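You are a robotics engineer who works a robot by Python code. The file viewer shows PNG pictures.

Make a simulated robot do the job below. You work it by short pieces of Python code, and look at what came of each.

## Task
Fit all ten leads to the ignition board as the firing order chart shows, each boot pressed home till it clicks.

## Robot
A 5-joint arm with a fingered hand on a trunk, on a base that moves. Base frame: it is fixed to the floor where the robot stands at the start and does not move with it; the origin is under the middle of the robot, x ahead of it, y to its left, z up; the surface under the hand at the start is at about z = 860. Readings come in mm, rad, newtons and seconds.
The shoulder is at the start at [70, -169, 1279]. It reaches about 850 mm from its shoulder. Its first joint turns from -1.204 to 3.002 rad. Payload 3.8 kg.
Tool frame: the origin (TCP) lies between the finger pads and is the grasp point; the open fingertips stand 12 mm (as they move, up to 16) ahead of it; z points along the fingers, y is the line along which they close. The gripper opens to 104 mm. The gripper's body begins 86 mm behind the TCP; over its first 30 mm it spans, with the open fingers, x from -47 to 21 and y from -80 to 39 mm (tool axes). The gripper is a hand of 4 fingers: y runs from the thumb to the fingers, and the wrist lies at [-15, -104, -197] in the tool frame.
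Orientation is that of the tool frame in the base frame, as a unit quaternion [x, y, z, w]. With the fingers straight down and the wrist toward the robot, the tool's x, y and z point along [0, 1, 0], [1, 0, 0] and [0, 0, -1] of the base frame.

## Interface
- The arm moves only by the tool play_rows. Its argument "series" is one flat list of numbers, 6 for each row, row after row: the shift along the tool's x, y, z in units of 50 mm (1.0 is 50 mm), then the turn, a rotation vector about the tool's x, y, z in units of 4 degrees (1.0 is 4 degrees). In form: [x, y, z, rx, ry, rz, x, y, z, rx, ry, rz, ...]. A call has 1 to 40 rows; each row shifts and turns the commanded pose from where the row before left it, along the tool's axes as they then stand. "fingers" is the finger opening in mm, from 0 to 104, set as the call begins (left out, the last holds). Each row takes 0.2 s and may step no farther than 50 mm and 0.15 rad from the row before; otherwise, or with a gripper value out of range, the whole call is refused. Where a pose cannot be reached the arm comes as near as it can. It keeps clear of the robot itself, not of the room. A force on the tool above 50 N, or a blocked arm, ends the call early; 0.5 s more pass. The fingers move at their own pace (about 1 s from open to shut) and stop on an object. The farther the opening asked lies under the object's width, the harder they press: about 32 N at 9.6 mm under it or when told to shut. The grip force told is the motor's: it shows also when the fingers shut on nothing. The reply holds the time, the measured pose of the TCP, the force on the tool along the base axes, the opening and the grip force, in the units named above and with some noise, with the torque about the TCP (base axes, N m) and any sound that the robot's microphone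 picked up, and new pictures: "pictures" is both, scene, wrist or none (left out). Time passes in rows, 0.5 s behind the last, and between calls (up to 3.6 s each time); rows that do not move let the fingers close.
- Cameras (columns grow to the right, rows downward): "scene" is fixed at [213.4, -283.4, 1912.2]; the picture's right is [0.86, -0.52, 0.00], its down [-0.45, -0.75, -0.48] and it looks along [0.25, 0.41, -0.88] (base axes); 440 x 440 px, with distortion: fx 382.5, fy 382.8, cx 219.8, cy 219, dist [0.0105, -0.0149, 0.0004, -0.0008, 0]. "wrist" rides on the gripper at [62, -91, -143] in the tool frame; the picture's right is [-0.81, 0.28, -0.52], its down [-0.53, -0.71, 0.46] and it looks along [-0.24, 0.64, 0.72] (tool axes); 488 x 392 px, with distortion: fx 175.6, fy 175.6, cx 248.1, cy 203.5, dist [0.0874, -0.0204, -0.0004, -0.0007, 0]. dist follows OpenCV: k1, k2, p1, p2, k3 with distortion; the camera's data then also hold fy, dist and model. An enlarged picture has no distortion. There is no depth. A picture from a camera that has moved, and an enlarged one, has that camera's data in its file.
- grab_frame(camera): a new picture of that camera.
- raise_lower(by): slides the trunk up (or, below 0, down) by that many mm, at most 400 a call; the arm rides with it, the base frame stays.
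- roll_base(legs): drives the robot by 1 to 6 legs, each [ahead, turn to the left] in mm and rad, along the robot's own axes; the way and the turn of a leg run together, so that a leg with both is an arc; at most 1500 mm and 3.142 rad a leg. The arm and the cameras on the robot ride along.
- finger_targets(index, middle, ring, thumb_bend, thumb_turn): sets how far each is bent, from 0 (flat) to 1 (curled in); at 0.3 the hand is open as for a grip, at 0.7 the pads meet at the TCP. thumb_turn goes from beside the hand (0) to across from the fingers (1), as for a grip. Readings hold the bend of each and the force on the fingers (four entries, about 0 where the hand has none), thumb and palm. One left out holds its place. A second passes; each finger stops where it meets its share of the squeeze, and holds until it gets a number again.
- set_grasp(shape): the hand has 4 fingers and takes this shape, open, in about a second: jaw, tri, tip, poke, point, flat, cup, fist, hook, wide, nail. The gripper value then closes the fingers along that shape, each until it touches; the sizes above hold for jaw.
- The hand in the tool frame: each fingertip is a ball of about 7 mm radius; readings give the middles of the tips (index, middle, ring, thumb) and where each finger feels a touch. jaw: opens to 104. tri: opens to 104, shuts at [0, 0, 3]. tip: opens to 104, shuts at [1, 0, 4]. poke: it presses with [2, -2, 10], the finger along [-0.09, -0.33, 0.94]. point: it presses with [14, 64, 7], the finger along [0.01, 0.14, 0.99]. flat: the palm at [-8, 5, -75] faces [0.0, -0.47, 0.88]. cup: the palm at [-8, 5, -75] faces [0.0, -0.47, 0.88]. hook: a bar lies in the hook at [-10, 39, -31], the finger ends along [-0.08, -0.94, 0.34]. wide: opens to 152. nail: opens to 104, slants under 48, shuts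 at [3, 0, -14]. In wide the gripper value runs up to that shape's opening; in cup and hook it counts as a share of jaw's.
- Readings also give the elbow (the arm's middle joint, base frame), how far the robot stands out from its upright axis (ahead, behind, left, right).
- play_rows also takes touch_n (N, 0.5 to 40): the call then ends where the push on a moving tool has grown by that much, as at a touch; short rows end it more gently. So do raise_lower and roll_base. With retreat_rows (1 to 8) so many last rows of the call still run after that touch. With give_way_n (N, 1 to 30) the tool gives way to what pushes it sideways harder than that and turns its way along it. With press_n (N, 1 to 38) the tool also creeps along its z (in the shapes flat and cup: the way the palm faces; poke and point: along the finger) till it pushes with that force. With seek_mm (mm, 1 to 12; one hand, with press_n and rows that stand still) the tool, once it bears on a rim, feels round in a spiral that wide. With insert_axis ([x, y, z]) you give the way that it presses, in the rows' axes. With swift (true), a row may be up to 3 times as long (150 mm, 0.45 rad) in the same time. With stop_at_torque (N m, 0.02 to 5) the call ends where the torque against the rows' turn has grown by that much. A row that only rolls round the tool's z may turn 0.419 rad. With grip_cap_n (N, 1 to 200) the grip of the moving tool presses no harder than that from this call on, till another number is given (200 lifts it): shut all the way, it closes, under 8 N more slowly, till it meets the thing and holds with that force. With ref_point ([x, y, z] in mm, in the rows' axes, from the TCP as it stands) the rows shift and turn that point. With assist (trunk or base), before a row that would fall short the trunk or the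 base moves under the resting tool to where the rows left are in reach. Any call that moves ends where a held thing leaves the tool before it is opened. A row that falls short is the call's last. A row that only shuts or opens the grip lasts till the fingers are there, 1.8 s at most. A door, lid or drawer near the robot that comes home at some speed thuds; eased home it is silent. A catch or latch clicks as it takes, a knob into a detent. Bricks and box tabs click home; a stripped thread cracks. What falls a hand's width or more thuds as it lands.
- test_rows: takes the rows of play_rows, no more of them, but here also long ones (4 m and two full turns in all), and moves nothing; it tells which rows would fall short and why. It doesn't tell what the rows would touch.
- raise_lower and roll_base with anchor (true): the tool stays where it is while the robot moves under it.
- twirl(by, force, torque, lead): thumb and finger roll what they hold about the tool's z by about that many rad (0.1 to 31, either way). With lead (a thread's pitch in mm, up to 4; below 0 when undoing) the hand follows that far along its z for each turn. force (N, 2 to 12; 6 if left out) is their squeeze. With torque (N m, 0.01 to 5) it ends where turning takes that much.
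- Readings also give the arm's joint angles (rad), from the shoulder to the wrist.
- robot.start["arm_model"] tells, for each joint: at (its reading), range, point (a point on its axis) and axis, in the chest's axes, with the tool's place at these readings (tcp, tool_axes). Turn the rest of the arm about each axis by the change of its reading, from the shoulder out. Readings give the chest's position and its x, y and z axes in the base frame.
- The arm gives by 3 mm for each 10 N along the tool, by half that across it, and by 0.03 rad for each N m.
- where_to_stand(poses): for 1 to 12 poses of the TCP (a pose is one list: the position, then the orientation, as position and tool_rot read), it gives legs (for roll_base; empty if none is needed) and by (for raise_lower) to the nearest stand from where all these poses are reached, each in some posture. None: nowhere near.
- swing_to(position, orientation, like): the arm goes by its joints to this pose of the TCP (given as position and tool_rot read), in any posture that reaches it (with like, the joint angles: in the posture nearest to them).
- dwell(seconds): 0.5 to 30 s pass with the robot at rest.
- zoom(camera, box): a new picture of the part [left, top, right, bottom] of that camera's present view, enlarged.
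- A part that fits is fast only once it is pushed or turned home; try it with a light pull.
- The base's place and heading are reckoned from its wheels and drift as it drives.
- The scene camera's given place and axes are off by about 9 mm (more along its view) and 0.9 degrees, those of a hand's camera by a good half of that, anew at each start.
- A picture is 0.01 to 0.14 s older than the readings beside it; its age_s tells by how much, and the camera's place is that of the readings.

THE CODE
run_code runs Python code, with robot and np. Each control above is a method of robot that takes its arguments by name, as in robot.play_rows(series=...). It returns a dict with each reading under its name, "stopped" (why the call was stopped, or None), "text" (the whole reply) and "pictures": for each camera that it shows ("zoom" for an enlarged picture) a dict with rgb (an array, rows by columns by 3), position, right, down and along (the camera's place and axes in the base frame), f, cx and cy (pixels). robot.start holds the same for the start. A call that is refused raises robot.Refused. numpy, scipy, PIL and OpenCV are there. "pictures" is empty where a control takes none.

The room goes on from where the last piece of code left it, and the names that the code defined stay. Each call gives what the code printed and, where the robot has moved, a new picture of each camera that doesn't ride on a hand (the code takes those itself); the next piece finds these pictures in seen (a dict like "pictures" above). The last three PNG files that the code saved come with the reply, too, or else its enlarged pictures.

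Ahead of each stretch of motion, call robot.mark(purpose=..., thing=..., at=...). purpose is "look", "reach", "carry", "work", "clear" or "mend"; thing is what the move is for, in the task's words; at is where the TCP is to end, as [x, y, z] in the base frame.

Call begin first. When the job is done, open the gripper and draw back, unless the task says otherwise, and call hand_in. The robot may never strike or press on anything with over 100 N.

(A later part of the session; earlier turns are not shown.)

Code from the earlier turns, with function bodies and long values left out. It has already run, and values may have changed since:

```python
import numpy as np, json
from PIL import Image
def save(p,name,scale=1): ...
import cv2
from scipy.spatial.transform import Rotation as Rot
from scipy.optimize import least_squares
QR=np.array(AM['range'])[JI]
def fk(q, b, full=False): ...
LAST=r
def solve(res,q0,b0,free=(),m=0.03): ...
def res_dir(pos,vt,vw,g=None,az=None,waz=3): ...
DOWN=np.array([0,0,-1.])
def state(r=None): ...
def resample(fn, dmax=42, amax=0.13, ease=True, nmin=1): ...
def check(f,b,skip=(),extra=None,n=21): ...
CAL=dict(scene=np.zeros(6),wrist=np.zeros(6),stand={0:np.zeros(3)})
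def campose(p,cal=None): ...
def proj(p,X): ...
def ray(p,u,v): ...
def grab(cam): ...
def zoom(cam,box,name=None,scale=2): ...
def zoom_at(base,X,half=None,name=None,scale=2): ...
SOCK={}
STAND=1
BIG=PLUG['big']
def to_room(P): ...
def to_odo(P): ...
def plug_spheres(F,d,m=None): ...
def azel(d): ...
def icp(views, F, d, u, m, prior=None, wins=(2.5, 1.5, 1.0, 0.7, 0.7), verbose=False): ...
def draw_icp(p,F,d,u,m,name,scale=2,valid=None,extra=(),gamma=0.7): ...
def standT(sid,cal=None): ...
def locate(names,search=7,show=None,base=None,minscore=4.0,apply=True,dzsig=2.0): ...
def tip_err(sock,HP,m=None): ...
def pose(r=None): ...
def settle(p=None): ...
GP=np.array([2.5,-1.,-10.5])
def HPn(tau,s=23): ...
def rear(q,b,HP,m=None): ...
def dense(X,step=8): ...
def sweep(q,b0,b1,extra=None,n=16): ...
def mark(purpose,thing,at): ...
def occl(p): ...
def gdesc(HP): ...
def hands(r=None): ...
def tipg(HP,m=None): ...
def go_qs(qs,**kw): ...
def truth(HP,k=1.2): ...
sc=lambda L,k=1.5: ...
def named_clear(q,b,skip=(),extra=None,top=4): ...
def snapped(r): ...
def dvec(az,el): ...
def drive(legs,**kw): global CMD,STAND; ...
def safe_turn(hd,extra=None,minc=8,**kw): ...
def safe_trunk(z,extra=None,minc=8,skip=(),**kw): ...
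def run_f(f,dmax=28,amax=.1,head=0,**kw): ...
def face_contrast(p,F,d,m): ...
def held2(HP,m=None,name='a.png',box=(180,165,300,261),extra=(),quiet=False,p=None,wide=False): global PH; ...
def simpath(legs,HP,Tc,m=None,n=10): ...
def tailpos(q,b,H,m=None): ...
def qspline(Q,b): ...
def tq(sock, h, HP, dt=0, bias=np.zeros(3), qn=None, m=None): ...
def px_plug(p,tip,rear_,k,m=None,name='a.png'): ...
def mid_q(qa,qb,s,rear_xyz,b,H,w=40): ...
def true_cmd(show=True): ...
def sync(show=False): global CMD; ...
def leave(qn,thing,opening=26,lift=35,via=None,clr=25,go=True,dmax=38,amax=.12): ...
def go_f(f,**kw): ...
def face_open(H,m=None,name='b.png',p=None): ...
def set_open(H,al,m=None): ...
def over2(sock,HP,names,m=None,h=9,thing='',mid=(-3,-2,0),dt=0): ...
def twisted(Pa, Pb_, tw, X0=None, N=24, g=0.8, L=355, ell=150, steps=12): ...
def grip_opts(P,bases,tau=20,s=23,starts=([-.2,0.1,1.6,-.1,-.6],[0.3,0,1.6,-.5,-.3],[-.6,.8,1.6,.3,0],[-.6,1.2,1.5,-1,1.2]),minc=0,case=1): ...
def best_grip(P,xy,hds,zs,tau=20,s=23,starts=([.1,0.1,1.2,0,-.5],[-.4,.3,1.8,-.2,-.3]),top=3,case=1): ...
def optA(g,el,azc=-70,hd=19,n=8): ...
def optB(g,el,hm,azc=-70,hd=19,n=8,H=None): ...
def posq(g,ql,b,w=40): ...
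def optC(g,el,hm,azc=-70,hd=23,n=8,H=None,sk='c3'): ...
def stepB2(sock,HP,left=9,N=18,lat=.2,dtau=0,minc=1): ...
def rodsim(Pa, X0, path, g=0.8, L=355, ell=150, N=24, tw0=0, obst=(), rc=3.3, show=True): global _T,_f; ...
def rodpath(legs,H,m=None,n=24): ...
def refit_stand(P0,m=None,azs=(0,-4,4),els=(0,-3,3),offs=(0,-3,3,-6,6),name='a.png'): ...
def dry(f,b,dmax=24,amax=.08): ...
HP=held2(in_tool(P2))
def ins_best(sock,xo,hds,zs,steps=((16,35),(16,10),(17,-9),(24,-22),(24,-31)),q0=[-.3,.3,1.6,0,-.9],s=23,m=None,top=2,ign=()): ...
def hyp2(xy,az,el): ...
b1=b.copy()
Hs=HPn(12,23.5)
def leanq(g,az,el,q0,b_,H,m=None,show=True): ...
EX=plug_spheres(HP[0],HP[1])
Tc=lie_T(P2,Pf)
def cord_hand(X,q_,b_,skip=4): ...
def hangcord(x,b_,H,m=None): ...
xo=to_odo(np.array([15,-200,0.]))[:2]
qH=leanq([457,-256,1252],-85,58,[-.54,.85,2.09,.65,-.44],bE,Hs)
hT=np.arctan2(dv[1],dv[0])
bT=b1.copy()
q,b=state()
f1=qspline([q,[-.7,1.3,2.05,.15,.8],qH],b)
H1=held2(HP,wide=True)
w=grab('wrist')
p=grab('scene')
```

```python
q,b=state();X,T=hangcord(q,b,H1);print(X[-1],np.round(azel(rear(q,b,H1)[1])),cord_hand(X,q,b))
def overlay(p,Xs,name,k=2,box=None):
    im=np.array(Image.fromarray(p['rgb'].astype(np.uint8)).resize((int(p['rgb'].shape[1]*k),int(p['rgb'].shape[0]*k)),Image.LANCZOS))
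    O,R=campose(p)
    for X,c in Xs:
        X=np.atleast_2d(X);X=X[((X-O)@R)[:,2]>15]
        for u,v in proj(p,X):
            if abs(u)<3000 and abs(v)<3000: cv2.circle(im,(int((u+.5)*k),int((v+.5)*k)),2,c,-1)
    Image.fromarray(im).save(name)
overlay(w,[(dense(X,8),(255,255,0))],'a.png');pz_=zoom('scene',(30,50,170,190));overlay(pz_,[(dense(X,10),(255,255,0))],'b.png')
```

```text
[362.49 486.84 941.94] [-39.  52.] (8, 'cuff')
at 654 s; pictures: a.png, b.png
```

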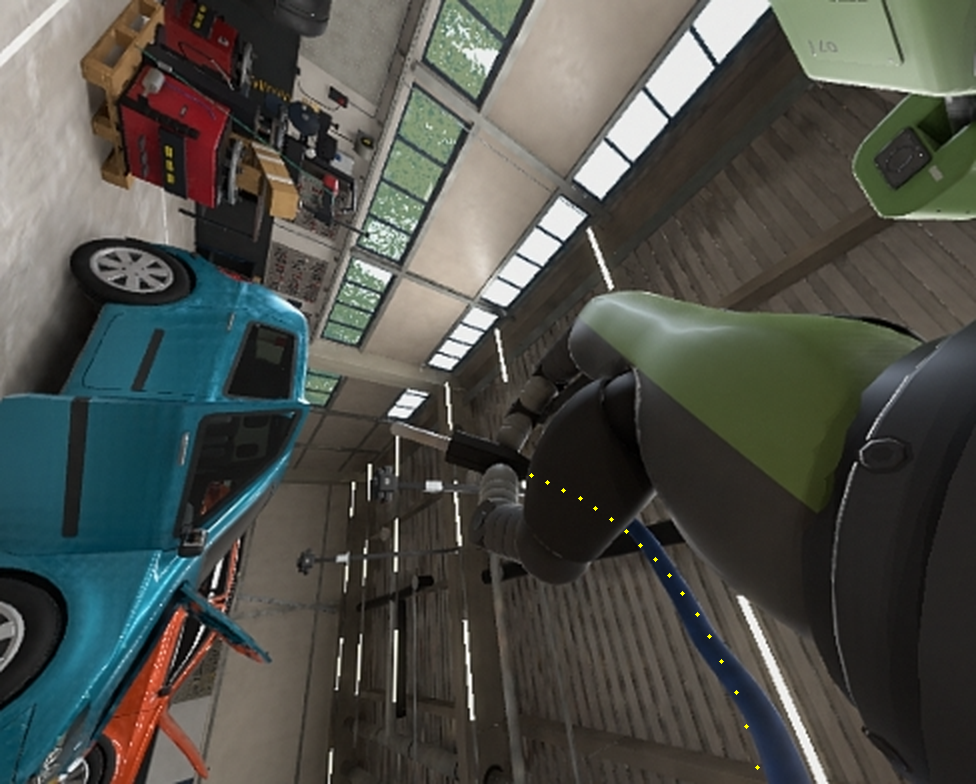

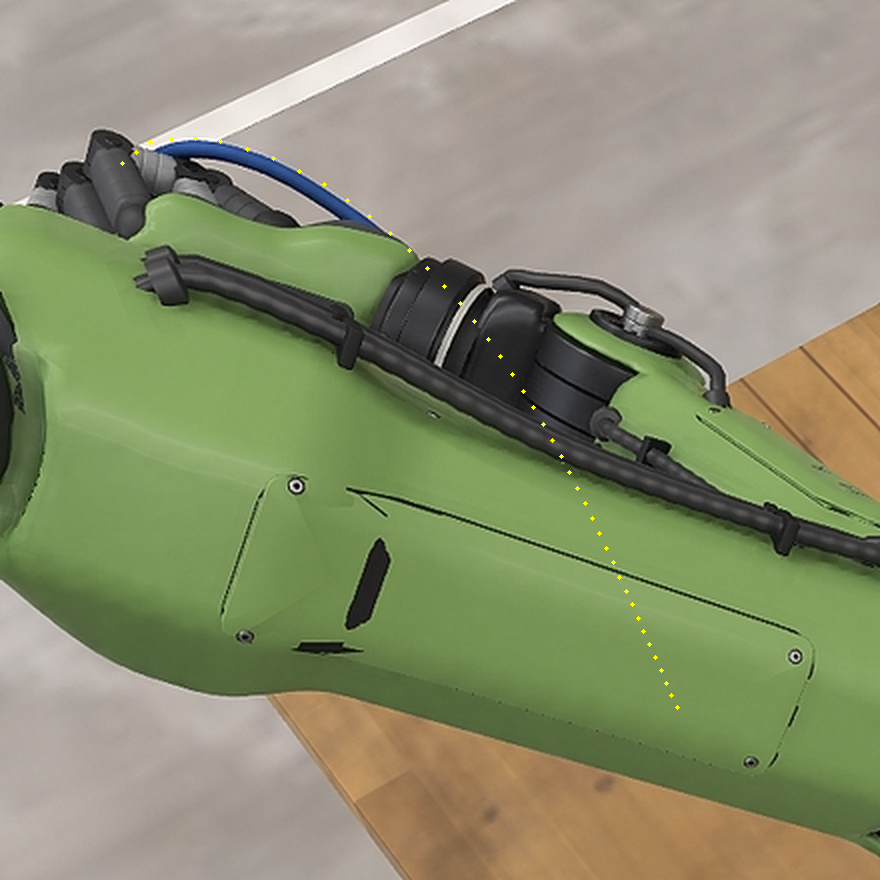

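```python
q,b=state();h0=b[2];hE=np.radians(18);A=np.c_[-dvec(np.degrees(h0),0)[:2],dvec(18,0)[:2]];Ld=np.linalg.solve(A,xo-b[:2]);print(Ld)
bR=b.copy();bR[:2]+=A[:,0]*Ld[0];bS=bR.copy();bS[2]=hE;bE=bS.copy();bE[:2]=xo
print([tailpos(q,x,H1).round() for x in(b,bR,bR+(bS-bR)*.5,bS,bE)],sweep(q,b,bR,EX),sweep(q,bR,bS,EX))
drive([[-Ld[0],0],[0,(hE-h0)*1.005],[Ld[1],0]]);hands();sync()
w=grab('wrist');save(w,'b.png',2);p=grab('scene');save(p,'c.png',2)
```

```text
[492.75 154.48]
[array([362., 487., 942.]), array([273.,   3., 942.]), array([ 347., -234.,  942.]), array([ 292., -475.,  942.]), array([ 437., -423.,  942.])] ((138.4, 'elbow', 'cordL3c'), np.float64(0.13)) ((202.3, 'wrist', 'cordL3c'), np.float64(0.0))
t664 pos[ 471.9 -270.2 1252.9] q[-0.53  0.91  2.05  0.75 -0.41] b(22.7 -205.5 18.07 z1476.9) F[0.6, -0.4, -1.0] gap6.6 ff7.5  
  tips [4.1, 10.0, -12.2] [4.3, -14.5, -14.3] ff [7.5, 0.0, 0.0, 0.0, 8.0, 0.0] touch [[2.6, 6.7, -9.2], [1.0, -9.6, -10.8]] M [0.07, -0.03, -0.02]
at 665 s; pictures: scene, b.png, c.png
```

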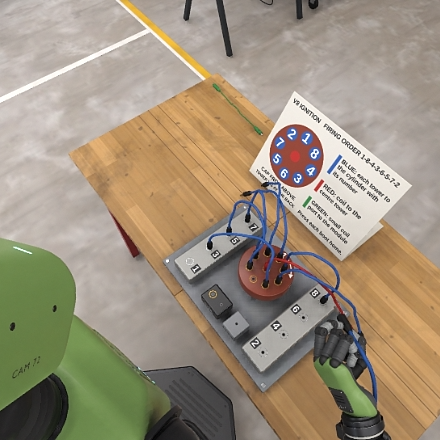

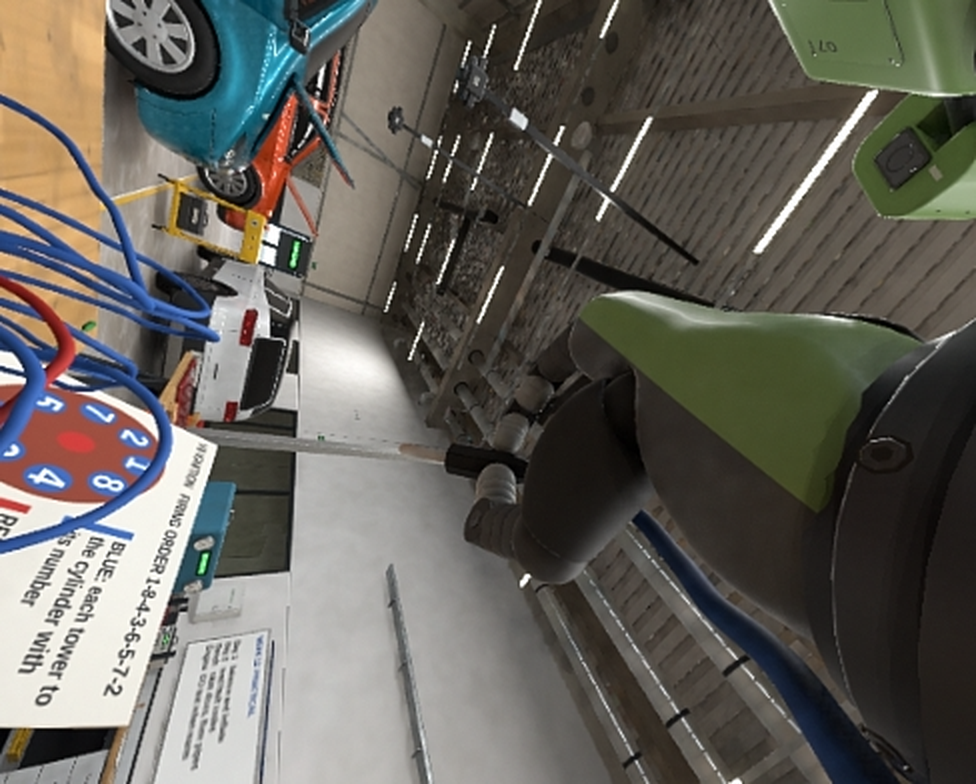

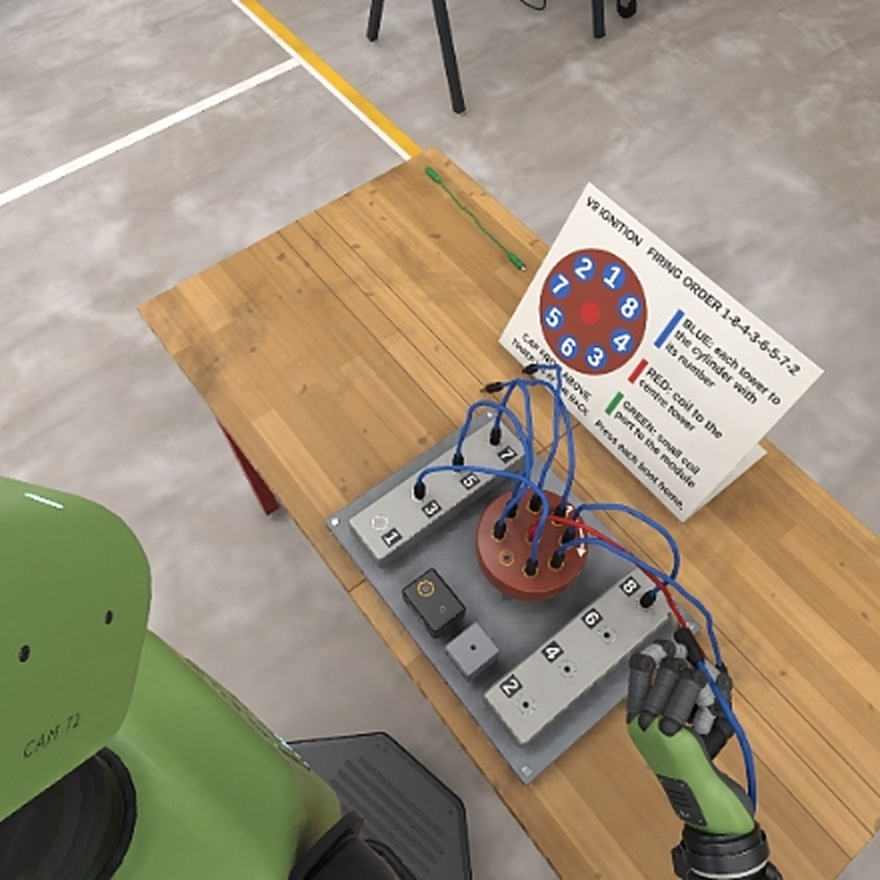

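```python
q,b=state();t,R=pose();B_,o_=standT(STAND)
def toolpt(uv,y=-1.):
    o,v=ray(w,*sc(uv,2));o=R.T@(to_odo(o)-t);v=R.T@(B_.T@v);return o+v*(y-o[1])/v[1]
try:
    tp=toolpt((401,450));fc=toolpt((447,458));d_=(tp-fc)/np.linalg.norm(tp-fc);ta=float(np.clip(np.degrees(np.arctan2(d_[2],d_[0])),20,32))
except Exception as e: print(e);ta=26
Hw=HPn(ta,23.5);Hw=(Hw[0]+[0,0,2],Hw[1],Hw[2]);sock=SOCK['c6']
qL=leanq([478,-245,1135],-92,68,q,b,Hw,show=False);qh=solve(res_dir(to_odo(sock)+[-4,-4,45],Hw[1],DOWN,g=tipg(Hw)),[-.25,.05,1.6,-.1,-1.3],b)[0]
f=qspline([q,qL,qh],b);qs=[f(s) for s in resample(lambda s:fk(f(s),b),28,.1,nmin=3)];EX=plug_spheres(Hw[0],Hw[1]);cl=min(named_clear(x,b,(),EX,1)[0] for x in qs[::2]+[qh]);print(ta,qL,qh,len(qs),cl)
if cl[0]>15:
    mark('carry','blue lead to cylinder 6',fk(qh,b)[0]);r=go_qs(qs);hands();print(r['text'][-300:])
w=grab('wrist');save(w,'b.png',2);zoom('wrist',(180,165,300,261),'a.png',1.5);
```

```text
32.0 [-0.43  0.08  2.38 -0.71 -0.74] [-0.25 -0.17  1.89 -0.51 -1.39] 19 (28, 'curl', 'cordb7')
Traceback (most recent call last):
  File "code426", line 11, in <module>
    mark('carry','blue lead to cylinder 6',fk(qh,b)[0]);r=go_qs(qs);hands();print(r['text'][-300:])
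                                                          ~~~~~^^^^
  File "code117", line 14, in go_qs
    return run_poses(PO,**kw)
  File "code159", line 7, in run_poses
    if 'every row is in reach' not in tx: raise Short('dry run: '+tx[:400])
                                          ^^^^^^^^^^^^^^^^^^^^^^^^^^^^^^^^^
Short: dry run: would fall short: row 15, 16, 17, 18, 19 (row 15: the arm would meet the robot's body; short by 20.0 mm and 0.052 rad; another posture of the arm reaches the last pose; with assist the robot looks for a place from which the rows are in reach)
fingertips at the last pose, as now bent (base frame): [[522.0, -178.0, 1021.0], [487.0, -177.0, 1057.0], [489.0, -180.0, 1075.0], [511.0, -199.0, 1023.0]]
at 666 s; pictures: scene
```

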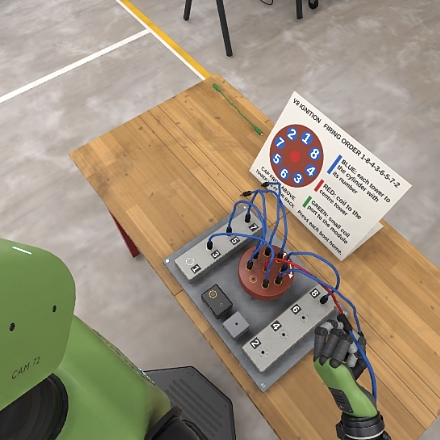

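```python
def softq(res,q0,b_,q2min=0.):
    lo=QR[:,0]+.08;lo[1]=q2min;hi=QR[:,1]-.12;return least_squares(lambda x:np.r_[res(*fk(x,b_)),.05*(x-q0)],np.clip(q0,lo+1e-3,hi-1e-3),bounds=(lo,hi)).x
Hw=HPn(26,23.5);Hw=(Hw[0]+[0,0,2],Hw[1],Hw[2]);tg=to_odo(sock)+[-4,-10,45];g1=tipg(Hw)
qh=softq(lambda t_,R_:np.r_[t_+R_@g1-tg,60*(R_@Hw[1]-DOWN)],np.array([-.25,.05,1.7,-.3,-1.2]),b,-.01)
qL=posq([485,-240,1135],q+(qh-q)*.45,b,w=100)
f=qspline([q,qL,qh],b);qs=[f(s) for s in resample(lambda s:fk(f(s),b),28,.1,nmin=3)];EX=plug_spheres(Hw[0],Hw[1]);cl=min(named_clear(x,b,(),EX,1)[0] for x in qs[::2]+[qh]);print(qL,qh,len(qs),cl)
n_=len(qs)
while n_>6 and not go_qs(qs[:n_],dry=True): n_-=2
if cl[0]>12:
    mark('carry','blue lead to cylinder 6',fk(qs[n_-1],b)[0]);r=go_qs(qs[:n_]);hands();print(r['text'][-200:])
w=grab('wrist');save(w,'b.png',2);pA=zoom('wrist',(180,165,300,261),'a.png',1.5);
```

```text
[-0.52  0.28  2.05  0.23 -0.57] [-0.26 -0.01  1.89 -0.46 -0.9 ] 15 (27, 'tip', 'cordred')
15 every row is in reach
t673 pos[ 539.7 -230.  1014.3] q[-0.26 -0.01  1.9  -0.46 -0.9 ] b(20.6 -206.8 18.06 z1476.6) F[0.2, 1.6, -0.3] gap5.4 ff15.7  
   rows 15 err [-0.4  0.9  1.5] [ 0.   0.  -0.1]
  tips [3.8, 10.2, -12.7] [3.7, -13.9, -14.6] ff [14.8, 0.0, 0.0, 0.0, 15.3, 0.1] touch [[-0.1, 6.5, -6.7], [-0.1, -10.3, -7.8]] M [-0.01, -0.01, -0.01]
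17]
stands out: [508.0, 272.0, 309.0, 309.0]
chest position: [20.6, -206.8, 1476.6]
chest axes: [[0.9507, 0.31, 0.0], [-0.31, 0.9507, 0.0001], [0.0, -0.0002, 1.0]]
stops so far: 1, the hardest at 53 N
at 673 s; pictures: scene, b.png, a.png
```

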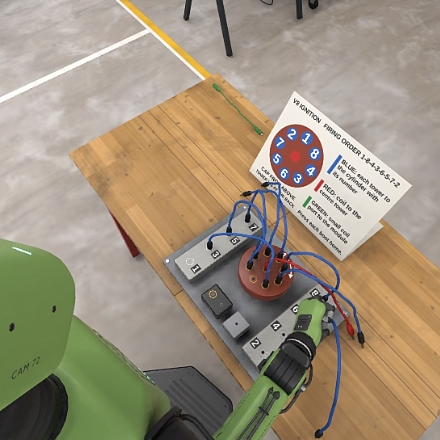

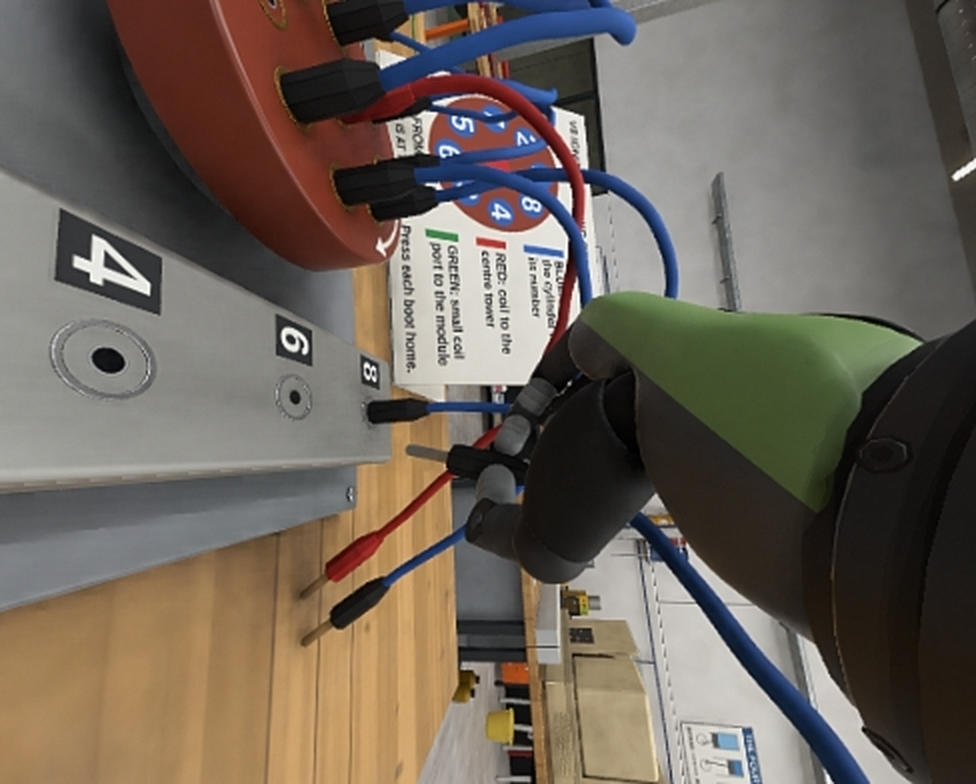

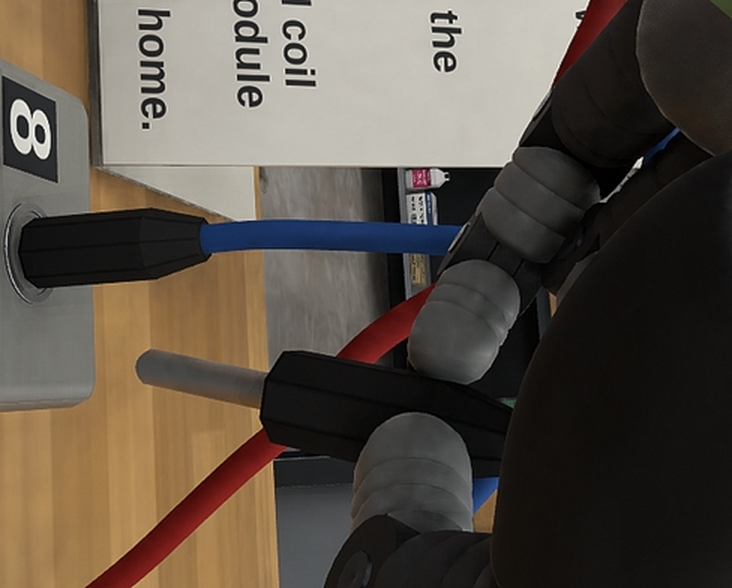

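```python
def held_free(p,tip,face,k,m=None,name='a.png',taus=(30,38,46,54),deps=(0,3,6)):
    m=m or BIG;t,R=pose();B,o=standT(STAND);t=B@t+o;R=B@R;vv=occl(p);ft=np.array(LAST['fingertips']);ym=(ft[0,1]+ft[3,1])/2;out=[]
    O,vf=ray(p,*sc(face,k));_,vt=ray(p,*sc(tip,k));vf/=np.linalg.norm(vf);vt/=np.linalg.norm(vt)
    def pr(F,d,u):
        Fl,dl=R.T@(F-t),R.T@d;c=Fl-dl*((Fl-GP)@dl);return np.r_[(c[1]-ym-.4)/1.,dl[1]/.2]
    for dy in(-.15,0,.15):
        hit=lambda v,y:O+v*(y-(R.T@(O-t))[1])/(R.T@v)[1]
        F=hit(vf,ym+dy*23);T_=hit(vt,ym+dy*53);d=(T_-F)/np.linalg.norm(T_-F)
        for rl in(0,15,30):
            u0=Rot.from_rotvec(d*np.radians(rl)).apply(R[:,1]-d*(R[:,1]@d));F2,d2,u2,inf=icp([(p,vv)],F,d,u0/np.linalg.norm(u0),m,pr,(1.6,1.1,.8,.6,.6));out.append((inf['n']-.7*(inf['of']-inf['n'])-60*inf['rms'],F2,d2,u2,inf))
    out.sort(key=lambda x:-x[0])
    for s_,F,d,u,inf in out[:3]: H=R.T@(F-t),R.T@d,R.T@u;print('%.0f'%s_,gdesc(H),'fit %d/%d %.2f'%(inf['n'],inf['of'],inf['rms']),'tip',H[0]+m['pin']*H[1],'tilt',np.round(azel(d)))
    s_,F,d,u,inf=out[0];draw_icp(p,F,d,u,m,name,1.5,valid=vv);return R.T@(F-t),R.T@d,R.T@u
Hw=held_free(pA,(137,366),(272,396),1.5)
locate(['c4','c6','t6'],search=14,base=w);pB=zoom('wrist',(180,165,300,261),'b.png',1.5);print(tip_err(sock,Hw))
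```

```text
48 s 29.1 axis-GP [-2.3 -3.7  2.6] mid -1.9 tau 51.9 dy 0.170 fit 63/77 0.09 tip [36.08  5.35 37.99] tilt [ 37. -65.]
41 s 26.8 axis-GP [-2.9 -3.2  3.1] mid -1.9 tau 49.1 dy 0.141 fit 58/77 0.07 tip [36.45  3.76 35.12] tilt [ 43. -67.]
37 s 25.0 axis-GP [-1.4 -4.7  2.1] mid -1.9 tau 49.2 dy 0.151 fit 54/71 0.09 tip [36.66  2.56 32.77] tilt [ 43. -67.]
locate: shift [ 9.17  8.05 -1.06] turn 0.34 {'c4': 0.04, 'c6': 0.04}
[ 34.33 -23.91  41.98]
at 673 s; pictures: a.png, b.png
```

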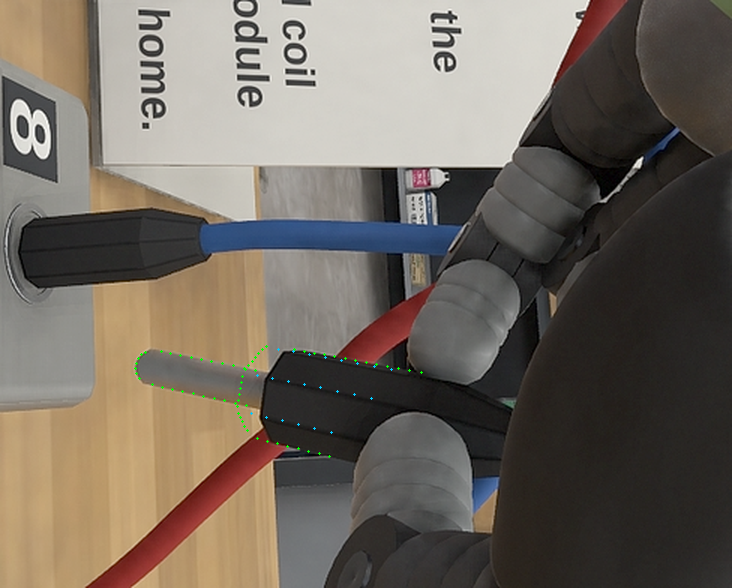

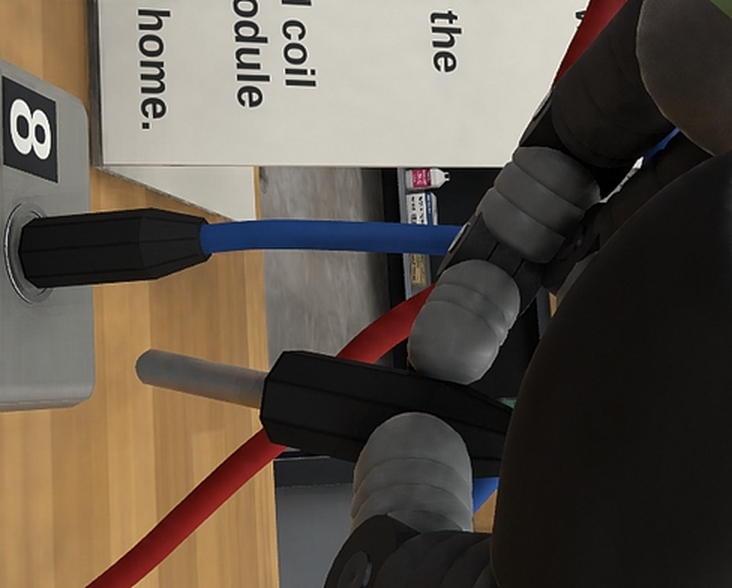

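```python
def held_px(p,tip,face,k,m=None,name='a.png',ys=(-5,-2,1)):
    m=m or BIG;t,R=pose();B,o=standT(STAND);t=B@t+o;R=B@R;vv=occl(p);ft=np.array(LAST['fingertips']);ym=(ft[0,1]+ft[3,1])/2;out=[]
    O,vf=ray(p,*sc(face,k));_,vt=ray(p,*sc(tip,k));vf=vf/np.linalg.norm(vf);vt=vt/np.linalg.norm(vt)
    def pr(F,d,u):
        Fl,dl=R.T@(F-t),R.T@d;c=Fl-dl*((Fl-GP)@dl);return np.r_[(c[1]-ym-.4)/1.,dl[1]/.2]
    for y in ys:
        F=O+vf*(y-(R.T@(O-t))[1])/(R.T@vf)[1];kk=(F-O)@vt;h2=m['pin']**2-((F-O)@(F-O)-kk*kk)
        for dl in(0,-2,2):
            T_=O+vt*(kk+np.sqrt(max(h2,0))+dl);d=(T_-F)/np.linalg.norm(T_-F)
            for rl in(0,15,30):
                u0=Rot.from_rotvec(d*np.radians(rl)).apply(R[:,1]-d*(R[:,1]@d));F2,d2,u2,inf=icp([(p,vv)],F,d,u0/np.linalg.norm(u0),m,pr,(1.3,1.,.8,.6,.6));out.append((inf['n']-.7*(inf['of']-inf['n'])-60*inf['rms']+20*face_contrast(p,F2,d2,m),F2,d2,u2,inf))
    out.sort(key=lambda x:-x[0])
    for s_,F,d,u,inf in out[:4]: H=R.T@(F-t),R.T@d,R.T@u;print('%.0f'%s_,gdesc(H),'fit %d/%d %.2f'%(inf['n'],inf['of'],inf['rms']),'tip',H[0]+m['pin']*H[1],'dir',np.round(azel(d)))
    s_,F,d,u,inf=out[0];draw_icp(p,F,d,u,m,name,1.5,valid=vv);return R.T@(F-t),R.T@d,R.T@u
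Hw=held_px(pB,(137,366),(284,399),1.5);face_open(Hw);print(tip_err(sock,Hw),CAL['stand'][STAND],to_room(np.r_[state()[1][:2],0]))
p=grab('scene');zoom_at(p,np.array([480,-340,930.]),60,'c.png',2);
```

```text
78 s 24.7 axis-GP [-4.  -2.3  4.3] mid -1.9 tau 45.2 dy 0.101 fit 68/77 0.06 tip [36.82  2.25 32.45] dir [ 52. -70.]
78 s 24.7 axis-GP [-4.  -2.3  4.3] mid -1.9 tau 45.2 dy 0.101 fit 68/77 0.06 tip [36.82  2.25 32.45] dir [ 52. -70.]
78 s 24.7 axis-GP [-4.  -2.3  4.3] mid -1.9 tau 45.2 dy 0.101 fit 68/77 0.06 tip [36.82  2.25 32.45] dir [ 52. -70.]
78 s 24.7 axis-GP [-4.  -2.3  4.3] mid -1.9 tau 45.2 dy 0.101 fit 68/77 0.06 tip [36.82  2.25 32.45] dir [ 52. -70.]
face opens -12.0 (model -29.6) shift 2.39 rms 0.190 n 45
[ 28.08 -26.9   44.7 ] [-0.28  1.88  0.03 -0.83] [  27.41 -204.09   -0.83]
at 673 s; pictures: a.png, b.png, c.png
```

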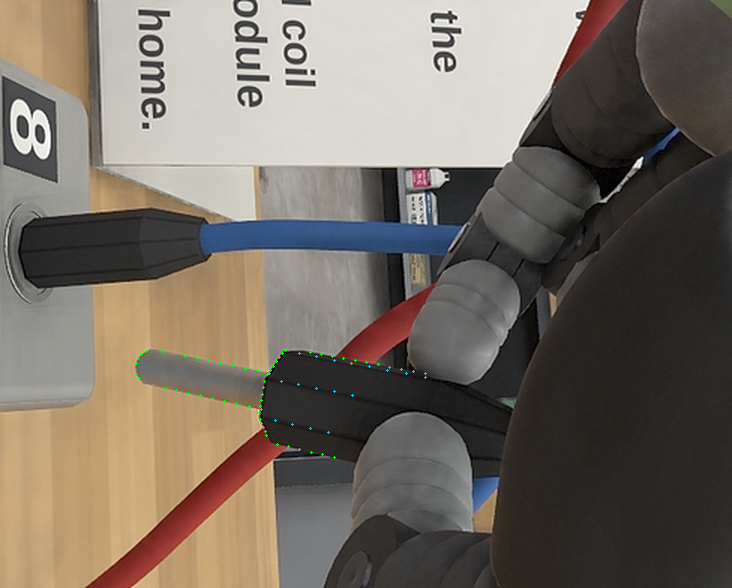

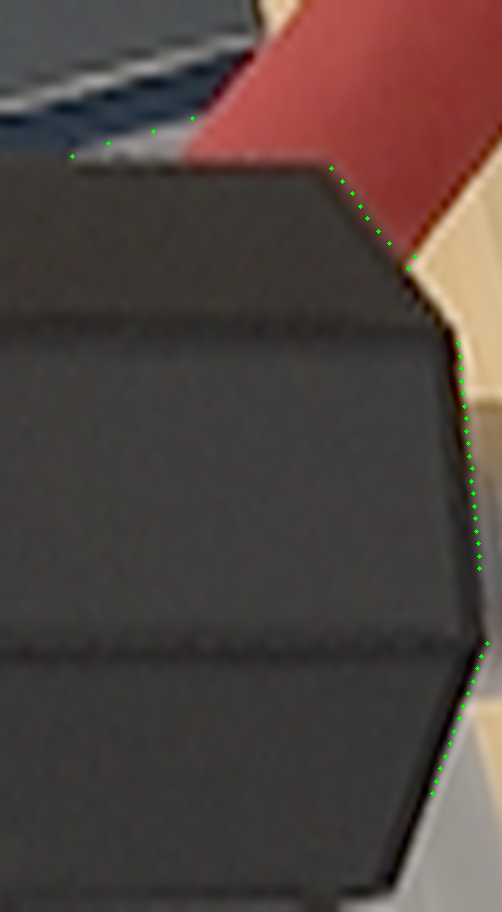

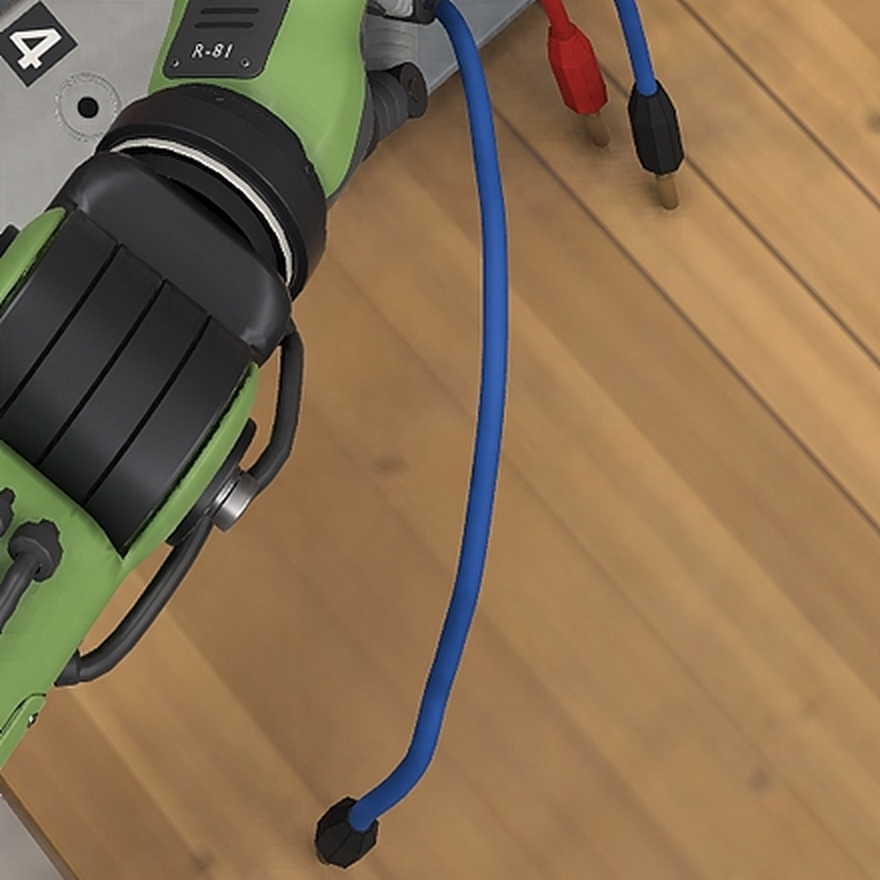

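```python
q,b=state();HT=truth(Hw,1.0);g1=tipg(HT);EX=plug_spheres(Hw[0],Hw[1])
for hd in(18,24,28,32,36,40):
    for z in(1476,1440):
        b_=b.copy();b_[2]=np.radians(hd);b_[3]=z;out=[]
        for h in(40,9,-14):
            x,_,e=solve(res_dir(to_odo(sock)+[0,0,h],HT[1],DOWN,g=g1),q,b_,m=.02);out.append((x,e))
        H2=HPn(25,23);y,_,e2=solve(res_dir(to_odo(sock)+[0,0,-31],H2[1],DOWN,g=tipg(H2)),x,b_)
        print(hd,z,out[0][0],out[2][0],'res %.1f'%max(e for _,e in out),np.round(azel(fk(x,b_)[1][:,2])),min(named_clear(x,b_,(),None,1)[0] for x,_ in out),'| press',y,named_clear(y,b_,('tip',),None,1)[0])
```

```text
18 1476 [-0.17 -0.15  1.96 -0.9  -1.31] [-0.17 -0.13  1.77 -0.71 -1.28] res 0.0 [-27. -45.] (17, 'curl', 'cordb7') | press [-0.23 -0.13  1.54 -0.08 -1.44] (5, 'cam', 'bankR')
18 1440 [-0.15 -0.17  2.07 -1.03 -1.33] [-0.17 -0.15  1.9  -0.84 -1.3 ] res 0.0 [-26. -45.] (17, 'curl', 'cordb7') | press [-0.26 -0.15  1.7  -0.21 -1.45] (5, 'cam', 'bankR')
24 1476 [-0.21 -0.02  2.01 -0.9  -1.13] [-0.22 -0.01  1.82 -0.71 -1.13] res 0.0 [-25. -45.] (17, 'curl', 'cordb7') | press [-0.28 -0.01  1.59 -0.08 -1.31] (5, 'cam', 'bankR')
24 1440 [-0.19 -0.02  2.12 -1.03 -1.14] [-0.22 -0.02  1.95 -0.84 -1.13] res 0.0 [-25. -45.] (17, 'curl', 'cordb7') | press [-0.31 -0.01  1.75 -0.21 -1.31] (5, 'cam', 'bankR')
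28 1476 [-0.25  0.08  2.04 -0.89 -1.01] [-0.26  0.07  1.85 -0.7  -1.02] res 0.0 [-24. -45.] (18, 'curl', 'cordb7') | press [-0.32  0.08  1.61 -0.07 -1.22] (7, 'cam', 'bankR')
28 1440 [-0.23  0.09  2.15 -1.02 -1.  ] [-0.26  0.08  1.98 -0.83 -1.02] res 0.0 [-24. -45.] (18, 'curl', 'cordb7') | press [-0.35  0.09  1.77 -0.19 -1.21] (7, 'cam', 'bankR')
32 1476 [-0.3   0.19  2.07 -0.88 -0.88] [-0.3   0.16  1.88 -0.69 -0.91] res 0.0 [-22. -45.] (18, 'curl', 'cordb7') | press [-0.37  0.17  1.63 -0.04 -1.13] (9, 'thenar', 'bankR')
32 1440 [-0.28  0.21  2.18 -1.01 -0.86] [-0.31  0.18  2.01 -0.81 -0.89] res 0.0 [-23. -45.] (18, 'curl', 'cordb7') | press [-0.4   0.2   1.79 -0.16 -1.1 ] (9, 'thenar', 'bankR')
36 1476 [-0.36  0.31  2.09 -0.85 -0.74] [-0.36  0.26  1.9  -0.66 -0.8 ] res 0.0 [-20. -45.] (19, 'curl', 'cordb7') | press [-0.42  0.26  1.64  0.01 -1.04] (9, 'thenar', 'bankR')
36 1440 [-0.35  0.34  2.2  -0.98 -0.7 ] [-0.37  0.29  2.03 -0.78 -0.76] res 0.0 [-20. -45.] (19, 'curl', 'cordb7') | press [-0.46  0.31  1.79 -0.1  -1.  ] (9, 'thenar', 'bankR')
40 1476 [-0.44  0.44  2.11 -0.8  -0.6 ] [-0.42  0.36  1.92 -0.62 -0.69] res 0.0 [-17. -45.] (20, 'curl', 'cordb7') | press [-0.47  0.36  1.63  0.08 -0.95] (9, 'thenar', 'bankR')
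40 1440 [-0.43  0.49  2.22 -0.93 -0.54] [-0.44  0.41  2.05 -0.74 -0.63] res 0.0 [-17. -45.] (20, 'curl', 'cordb7') | press [-0.53  0.44  1.78 -0.   -0.89] (9, 'thenar', 'bankR')
at 673 s; pictures: none, as the robot has not moved
```

```python
sync();q,b=state();b_=b.copy();b_[2]=np.radians(26)
qv=solve(res_dir(to_odo(sock)+[0,0,36],HT[1],DOWN,g=g1),q,b_,m=.02)[0];f=qspline([q,qv],b);print(qv,check(f,b,(),EX),sweep(qv,b,b_,EX))
mark('carry','blue lead to cylinder 6',fk(qv,b_)[0]);run_f(f,dmax=22,amax=.08);hands();sync();safe_turn(26,EX);hands();sync()
w=grab('wrist');save(w,'b.png',2);pA=zoom('wrist',(180,165,300,261),'a.png',1.5);print(proj(pA,[to_room(pose()[0]+pose()[1]@(Hw[0]+30*Hw[1])),to_room(pose()[0]+pose()[1]@Hw[0])])*1.5)
```

```text
[-0.23  0.03  2.01 -0.88 -1.07] (((18.6, 'tip', 'cordred'), np.float64(0.0)), np.float64(0.19)) ((19.1, 'curl', 'cordb7'), np.float64(1.0))
t675 pos[ 519.1 -259.8 1008.5] q[-0.23  0.03  2.01 -0.88 -1.07] b(20.8 -206.9 18.06 z1476.6) F[-0.5, 0.1, -0.8] gap5.2 ff15.5  
   rows 6 err [-0.8 -0.   0.2] [ 0.1 -0.  -0.1]
  tips [3.8, 10.2, -12.7] [3.7, -13.9, -14.6] ff [15.1, 0.0, 0.0, 0.0, 15.0, 0.1] touch [[0.9, 5.7, -6.5], [0.3, -9.8, -7.8]] M [0.02, -0.02, 0.0]
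turn (36, 'plug', 'bankR') (18.5, 'curl', 'cordb7')
t676 pos[ 521.  -191.1 1007.8] q[-0.23  0.03  2.   -0.88 -1.07] b(19.6 -208.0 26.08 z1476.6) F[-0.1, -0.1, -1.0] gap5.1 ff16.1  
  tips [3.8, 10.2, -12.7] [3.7, -13.9, -14.6] ff [15.1, 0.0, 0.1, 0.0, 15.0, 0.1] touch [[-0.2, 4.7, -6.9], [0.7, -11.0, -6.6]] M [0.05, -0.02, 0.0]
[[142.42 375.52]
 [289.57 407.69]]
at 678 s; pictures: scene, b.png, a.png
```

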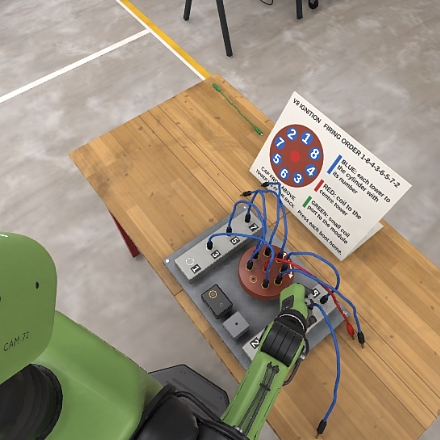

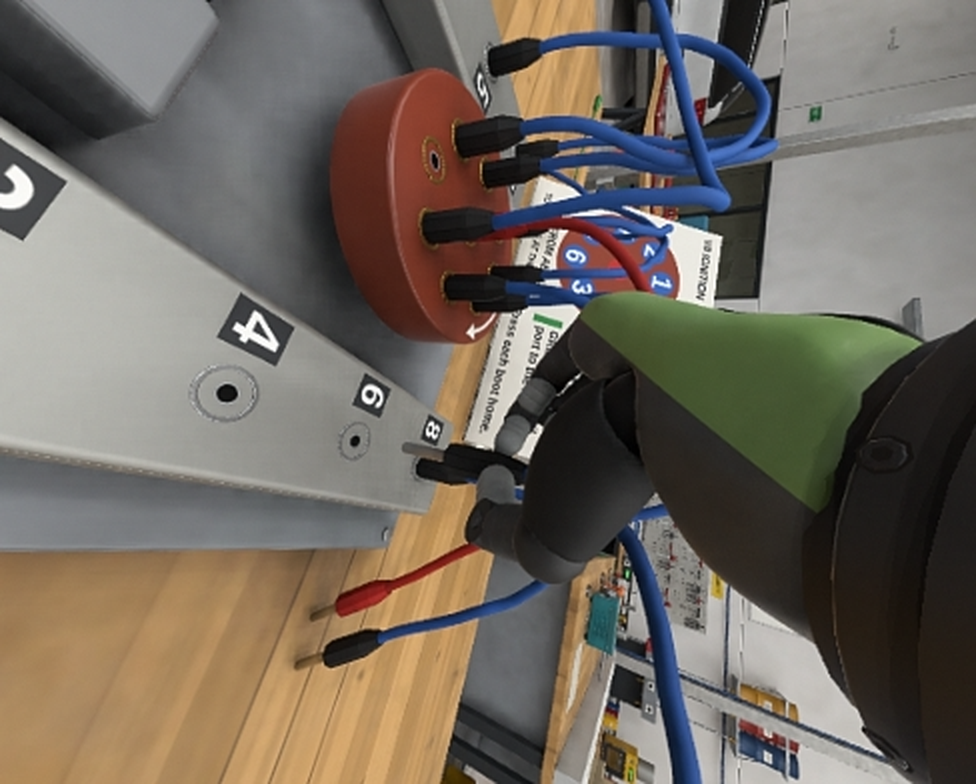

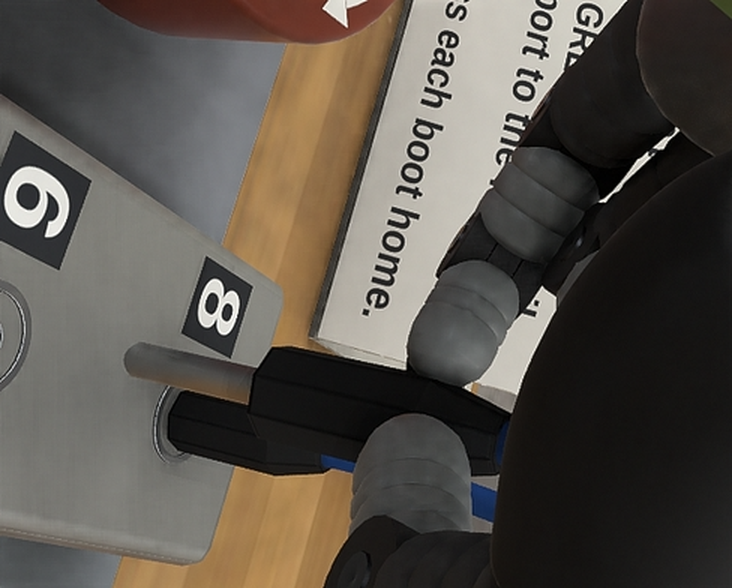

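```python
locate(['c4','c6','t6'],search=9,base=w);pB=zoom('wrist',(180,165,300,261));Hw=held_px(pB,(125,358),(272,395),1.5);print(tip_err(sock,truth(Hw,1.0)))
```

```text
locate: shift [-0.7  -1.45  0.69] turn 0.07 {'c4': 0.1, 'c6': 0.1, 't6': 0.03}
73 s 28.0 axis-GP [-3.5 -0.8  3.8] mid -1.9 tau 43.7 dy 0.105 fit 71/77 0.06 tip [40.71  4.29 33.14] dir [147. -89.]
73 s 28.0 axis-GP [-3.5 -0.8  3.8] mid -1.9 tau 43.7 dy 0.104 fit 71/77 0.06 tip [40.71  4.29 33.14] dir [147. -89.]
73 s 28.0 axis-GP [-3.5 -0.8  3.8] mid -1.9 tau 43.7 dy 0.105 fit 71/77 0.06 tip [40.71  4.29 33.14] dir [147. -89.]
73 s 28.0 axis-GP [-3.5 -0.8  3.8] mid -1.9 tau 43.7 dy 0.104 fit 71/77 0.06 tip [40.71  4.29 33.14] dir [147. -89.]
[-0.78  1.92 33.4 ]
at 678 s; pictures: a.png
```

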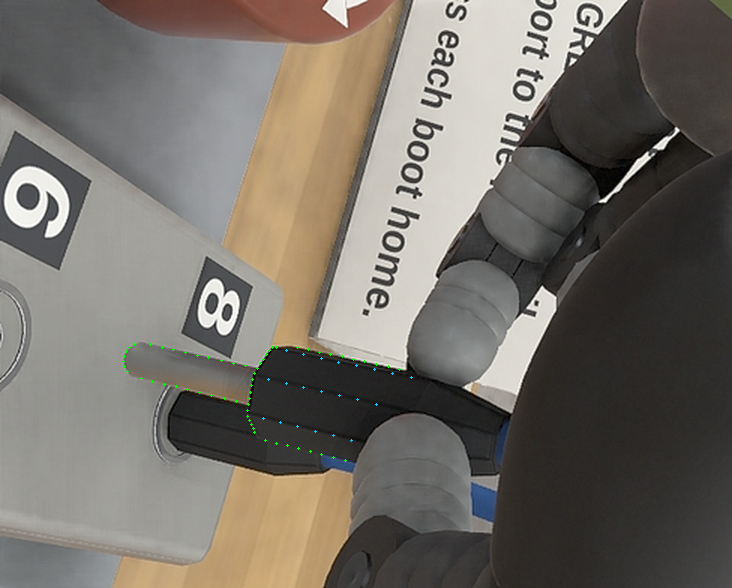

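```python
HT=truth(Hw,1.0);qs=[];qq=None
for h in(26,18,11,6,3,0.5,-2,-5,-9,-13,-16): qq=tq(sock,h,HT,0,np.zeros(3),qq);qs.append(qq)
mark('work','set the blue boot in cylinder 6',fk(qq,state()[1])[0]);r=go_qs(qs,touch_n=4);hands();print(r['stopped']);settle();print(tip_err(sock,HT))
pB=zoom('wrist',(180,165,300,261),'a.png',1.5)
```

```text
t681 pos[ 521.8 -189.9  961.4] q[-0.24  0.03  1.85 -0.69 -1.1 ] b(18.9 -206.2 26.03 z1476.4) F[1.0, 0.8, 0.9] gap5.4 ff15.6 | STOP: stopped in row 11: the force on the tool changed by as much as was ask 
   rows 11 err [-0.1  1.6  3.1] [-0.1 -0.1  0.1]
  tips [3.8, 10.2, -12.7] [3.7, -13.9, -14.6] ff [16.2, 0.0, 0.0, 0.0, 15.4, 0.1] touch [[1.4, 4.3, -6.9], [1.7, -9.9, -6.4]] M [0.03, 0.01, 0.0]
stopped in row 11: the force on the tool changed by as much as was asked; the commanded pose now lies on the row's line, as far along as the tool got
[  0.58  -1.17 -11.68]
at 681 s; pictures: scene, a.png
```

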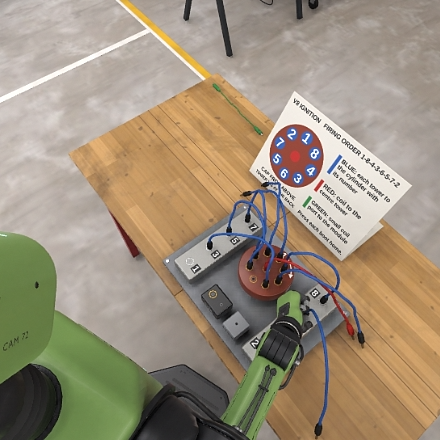

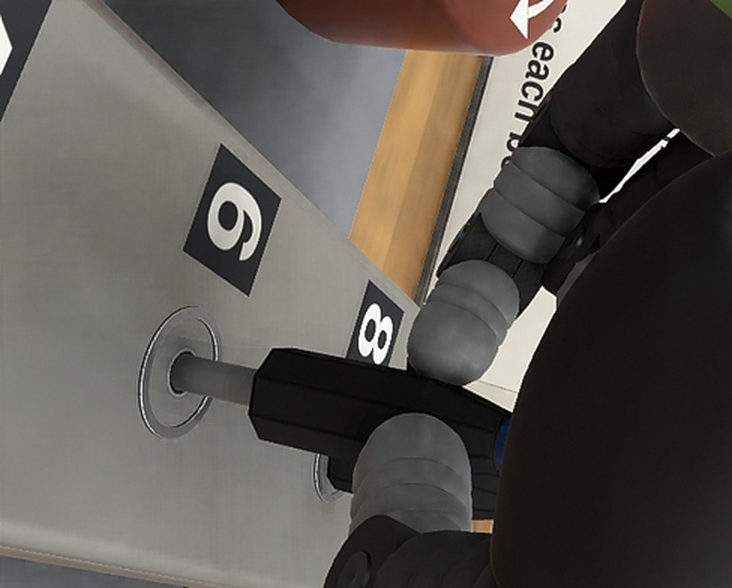

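```python
sync();qs=[];qq=None
for h in(-14,-16.5,-19,-21): qq=tq(sock,h,HT,0,np.zeros(3),qq);qs.append(qq)
r=go_qs(qs+[qs[-1]]);hands();settle();print(tip_err(sock,HT))
pB=zoom('wrist',(180,165,300,261),'a.png',1.5)
```

```text
t682 pos[ 522.4 -187.8  957.3] q[-0.24  0.02  1.82 -0.67 -1.12] b(20.2 -207.3 26.02 z1477.3) F[1.2, -1.1, 8.8] gap5.5 ff15.8  
   rows 5 err [0.8 2.2 4.5] [-0.1 -0.3  0. ]
  tips [2.7, 10.2, -12.5] [1.3, -13.6, -13.6] ff [17.0, 0.0, 0.1, 0.0, 19.0, 0.1] touch [[-0.1, 6.8, -7.7], [-2.8, -8.6, -8.0]] M [0.07, 0.04, 0.01]
[ -0.86   1.02 -17.14]
at 682 s; pictures: scene, a.png
```

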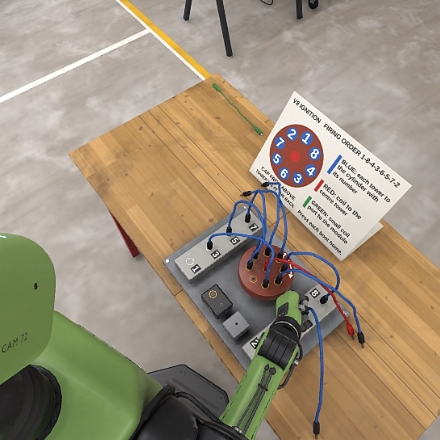

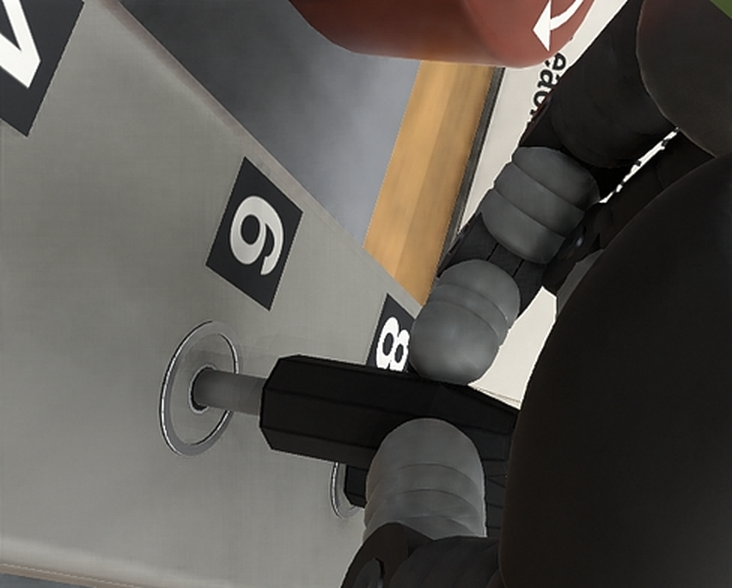

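```python
sync();r=stepB2(sock,HT,left=8,N=13,lat=.15);print(snapped(r))
pB=zoom('wrist',(180,165,300,261),'a.png',1.5)
```

```text
moment at pin [0.15 0.07] shift [ 0.8 -1.7]
clear (24, 'finger', 'cap') tau 43.61099004890411
t684 pos[ 522.6 -188.6  950.5] q[-0.24  0.03  1.79 -0.64 -1.11] b(18.7 -207.5 26.02 z1475.9) F[2.0, -2.5, 17.3] gap5.9 ff16.5  ['mean force: [2.47, -1.85, 17.46]']
   rows 8 err [1.3 3.5 7. ] [-0.3 -0.7  0.3]
  tips [2.7, 10.2, -12.5] [1.3, -13.6, -13.6] ff [19.2, 0.1, 0.0, 0.0, 21.9, 0.0] touch [[0.2, 5.6, -8.2], [-3.2, -9.9, -7.9]] M [0.09, 0.09, -0.04]
  grip pt [ 1.3   0.38 37.05] s 29.0
  moment at pin [0.2  0.13] shift [ 1.5 -2.3]
False
at 684 s; pictures: scene, a.png
```

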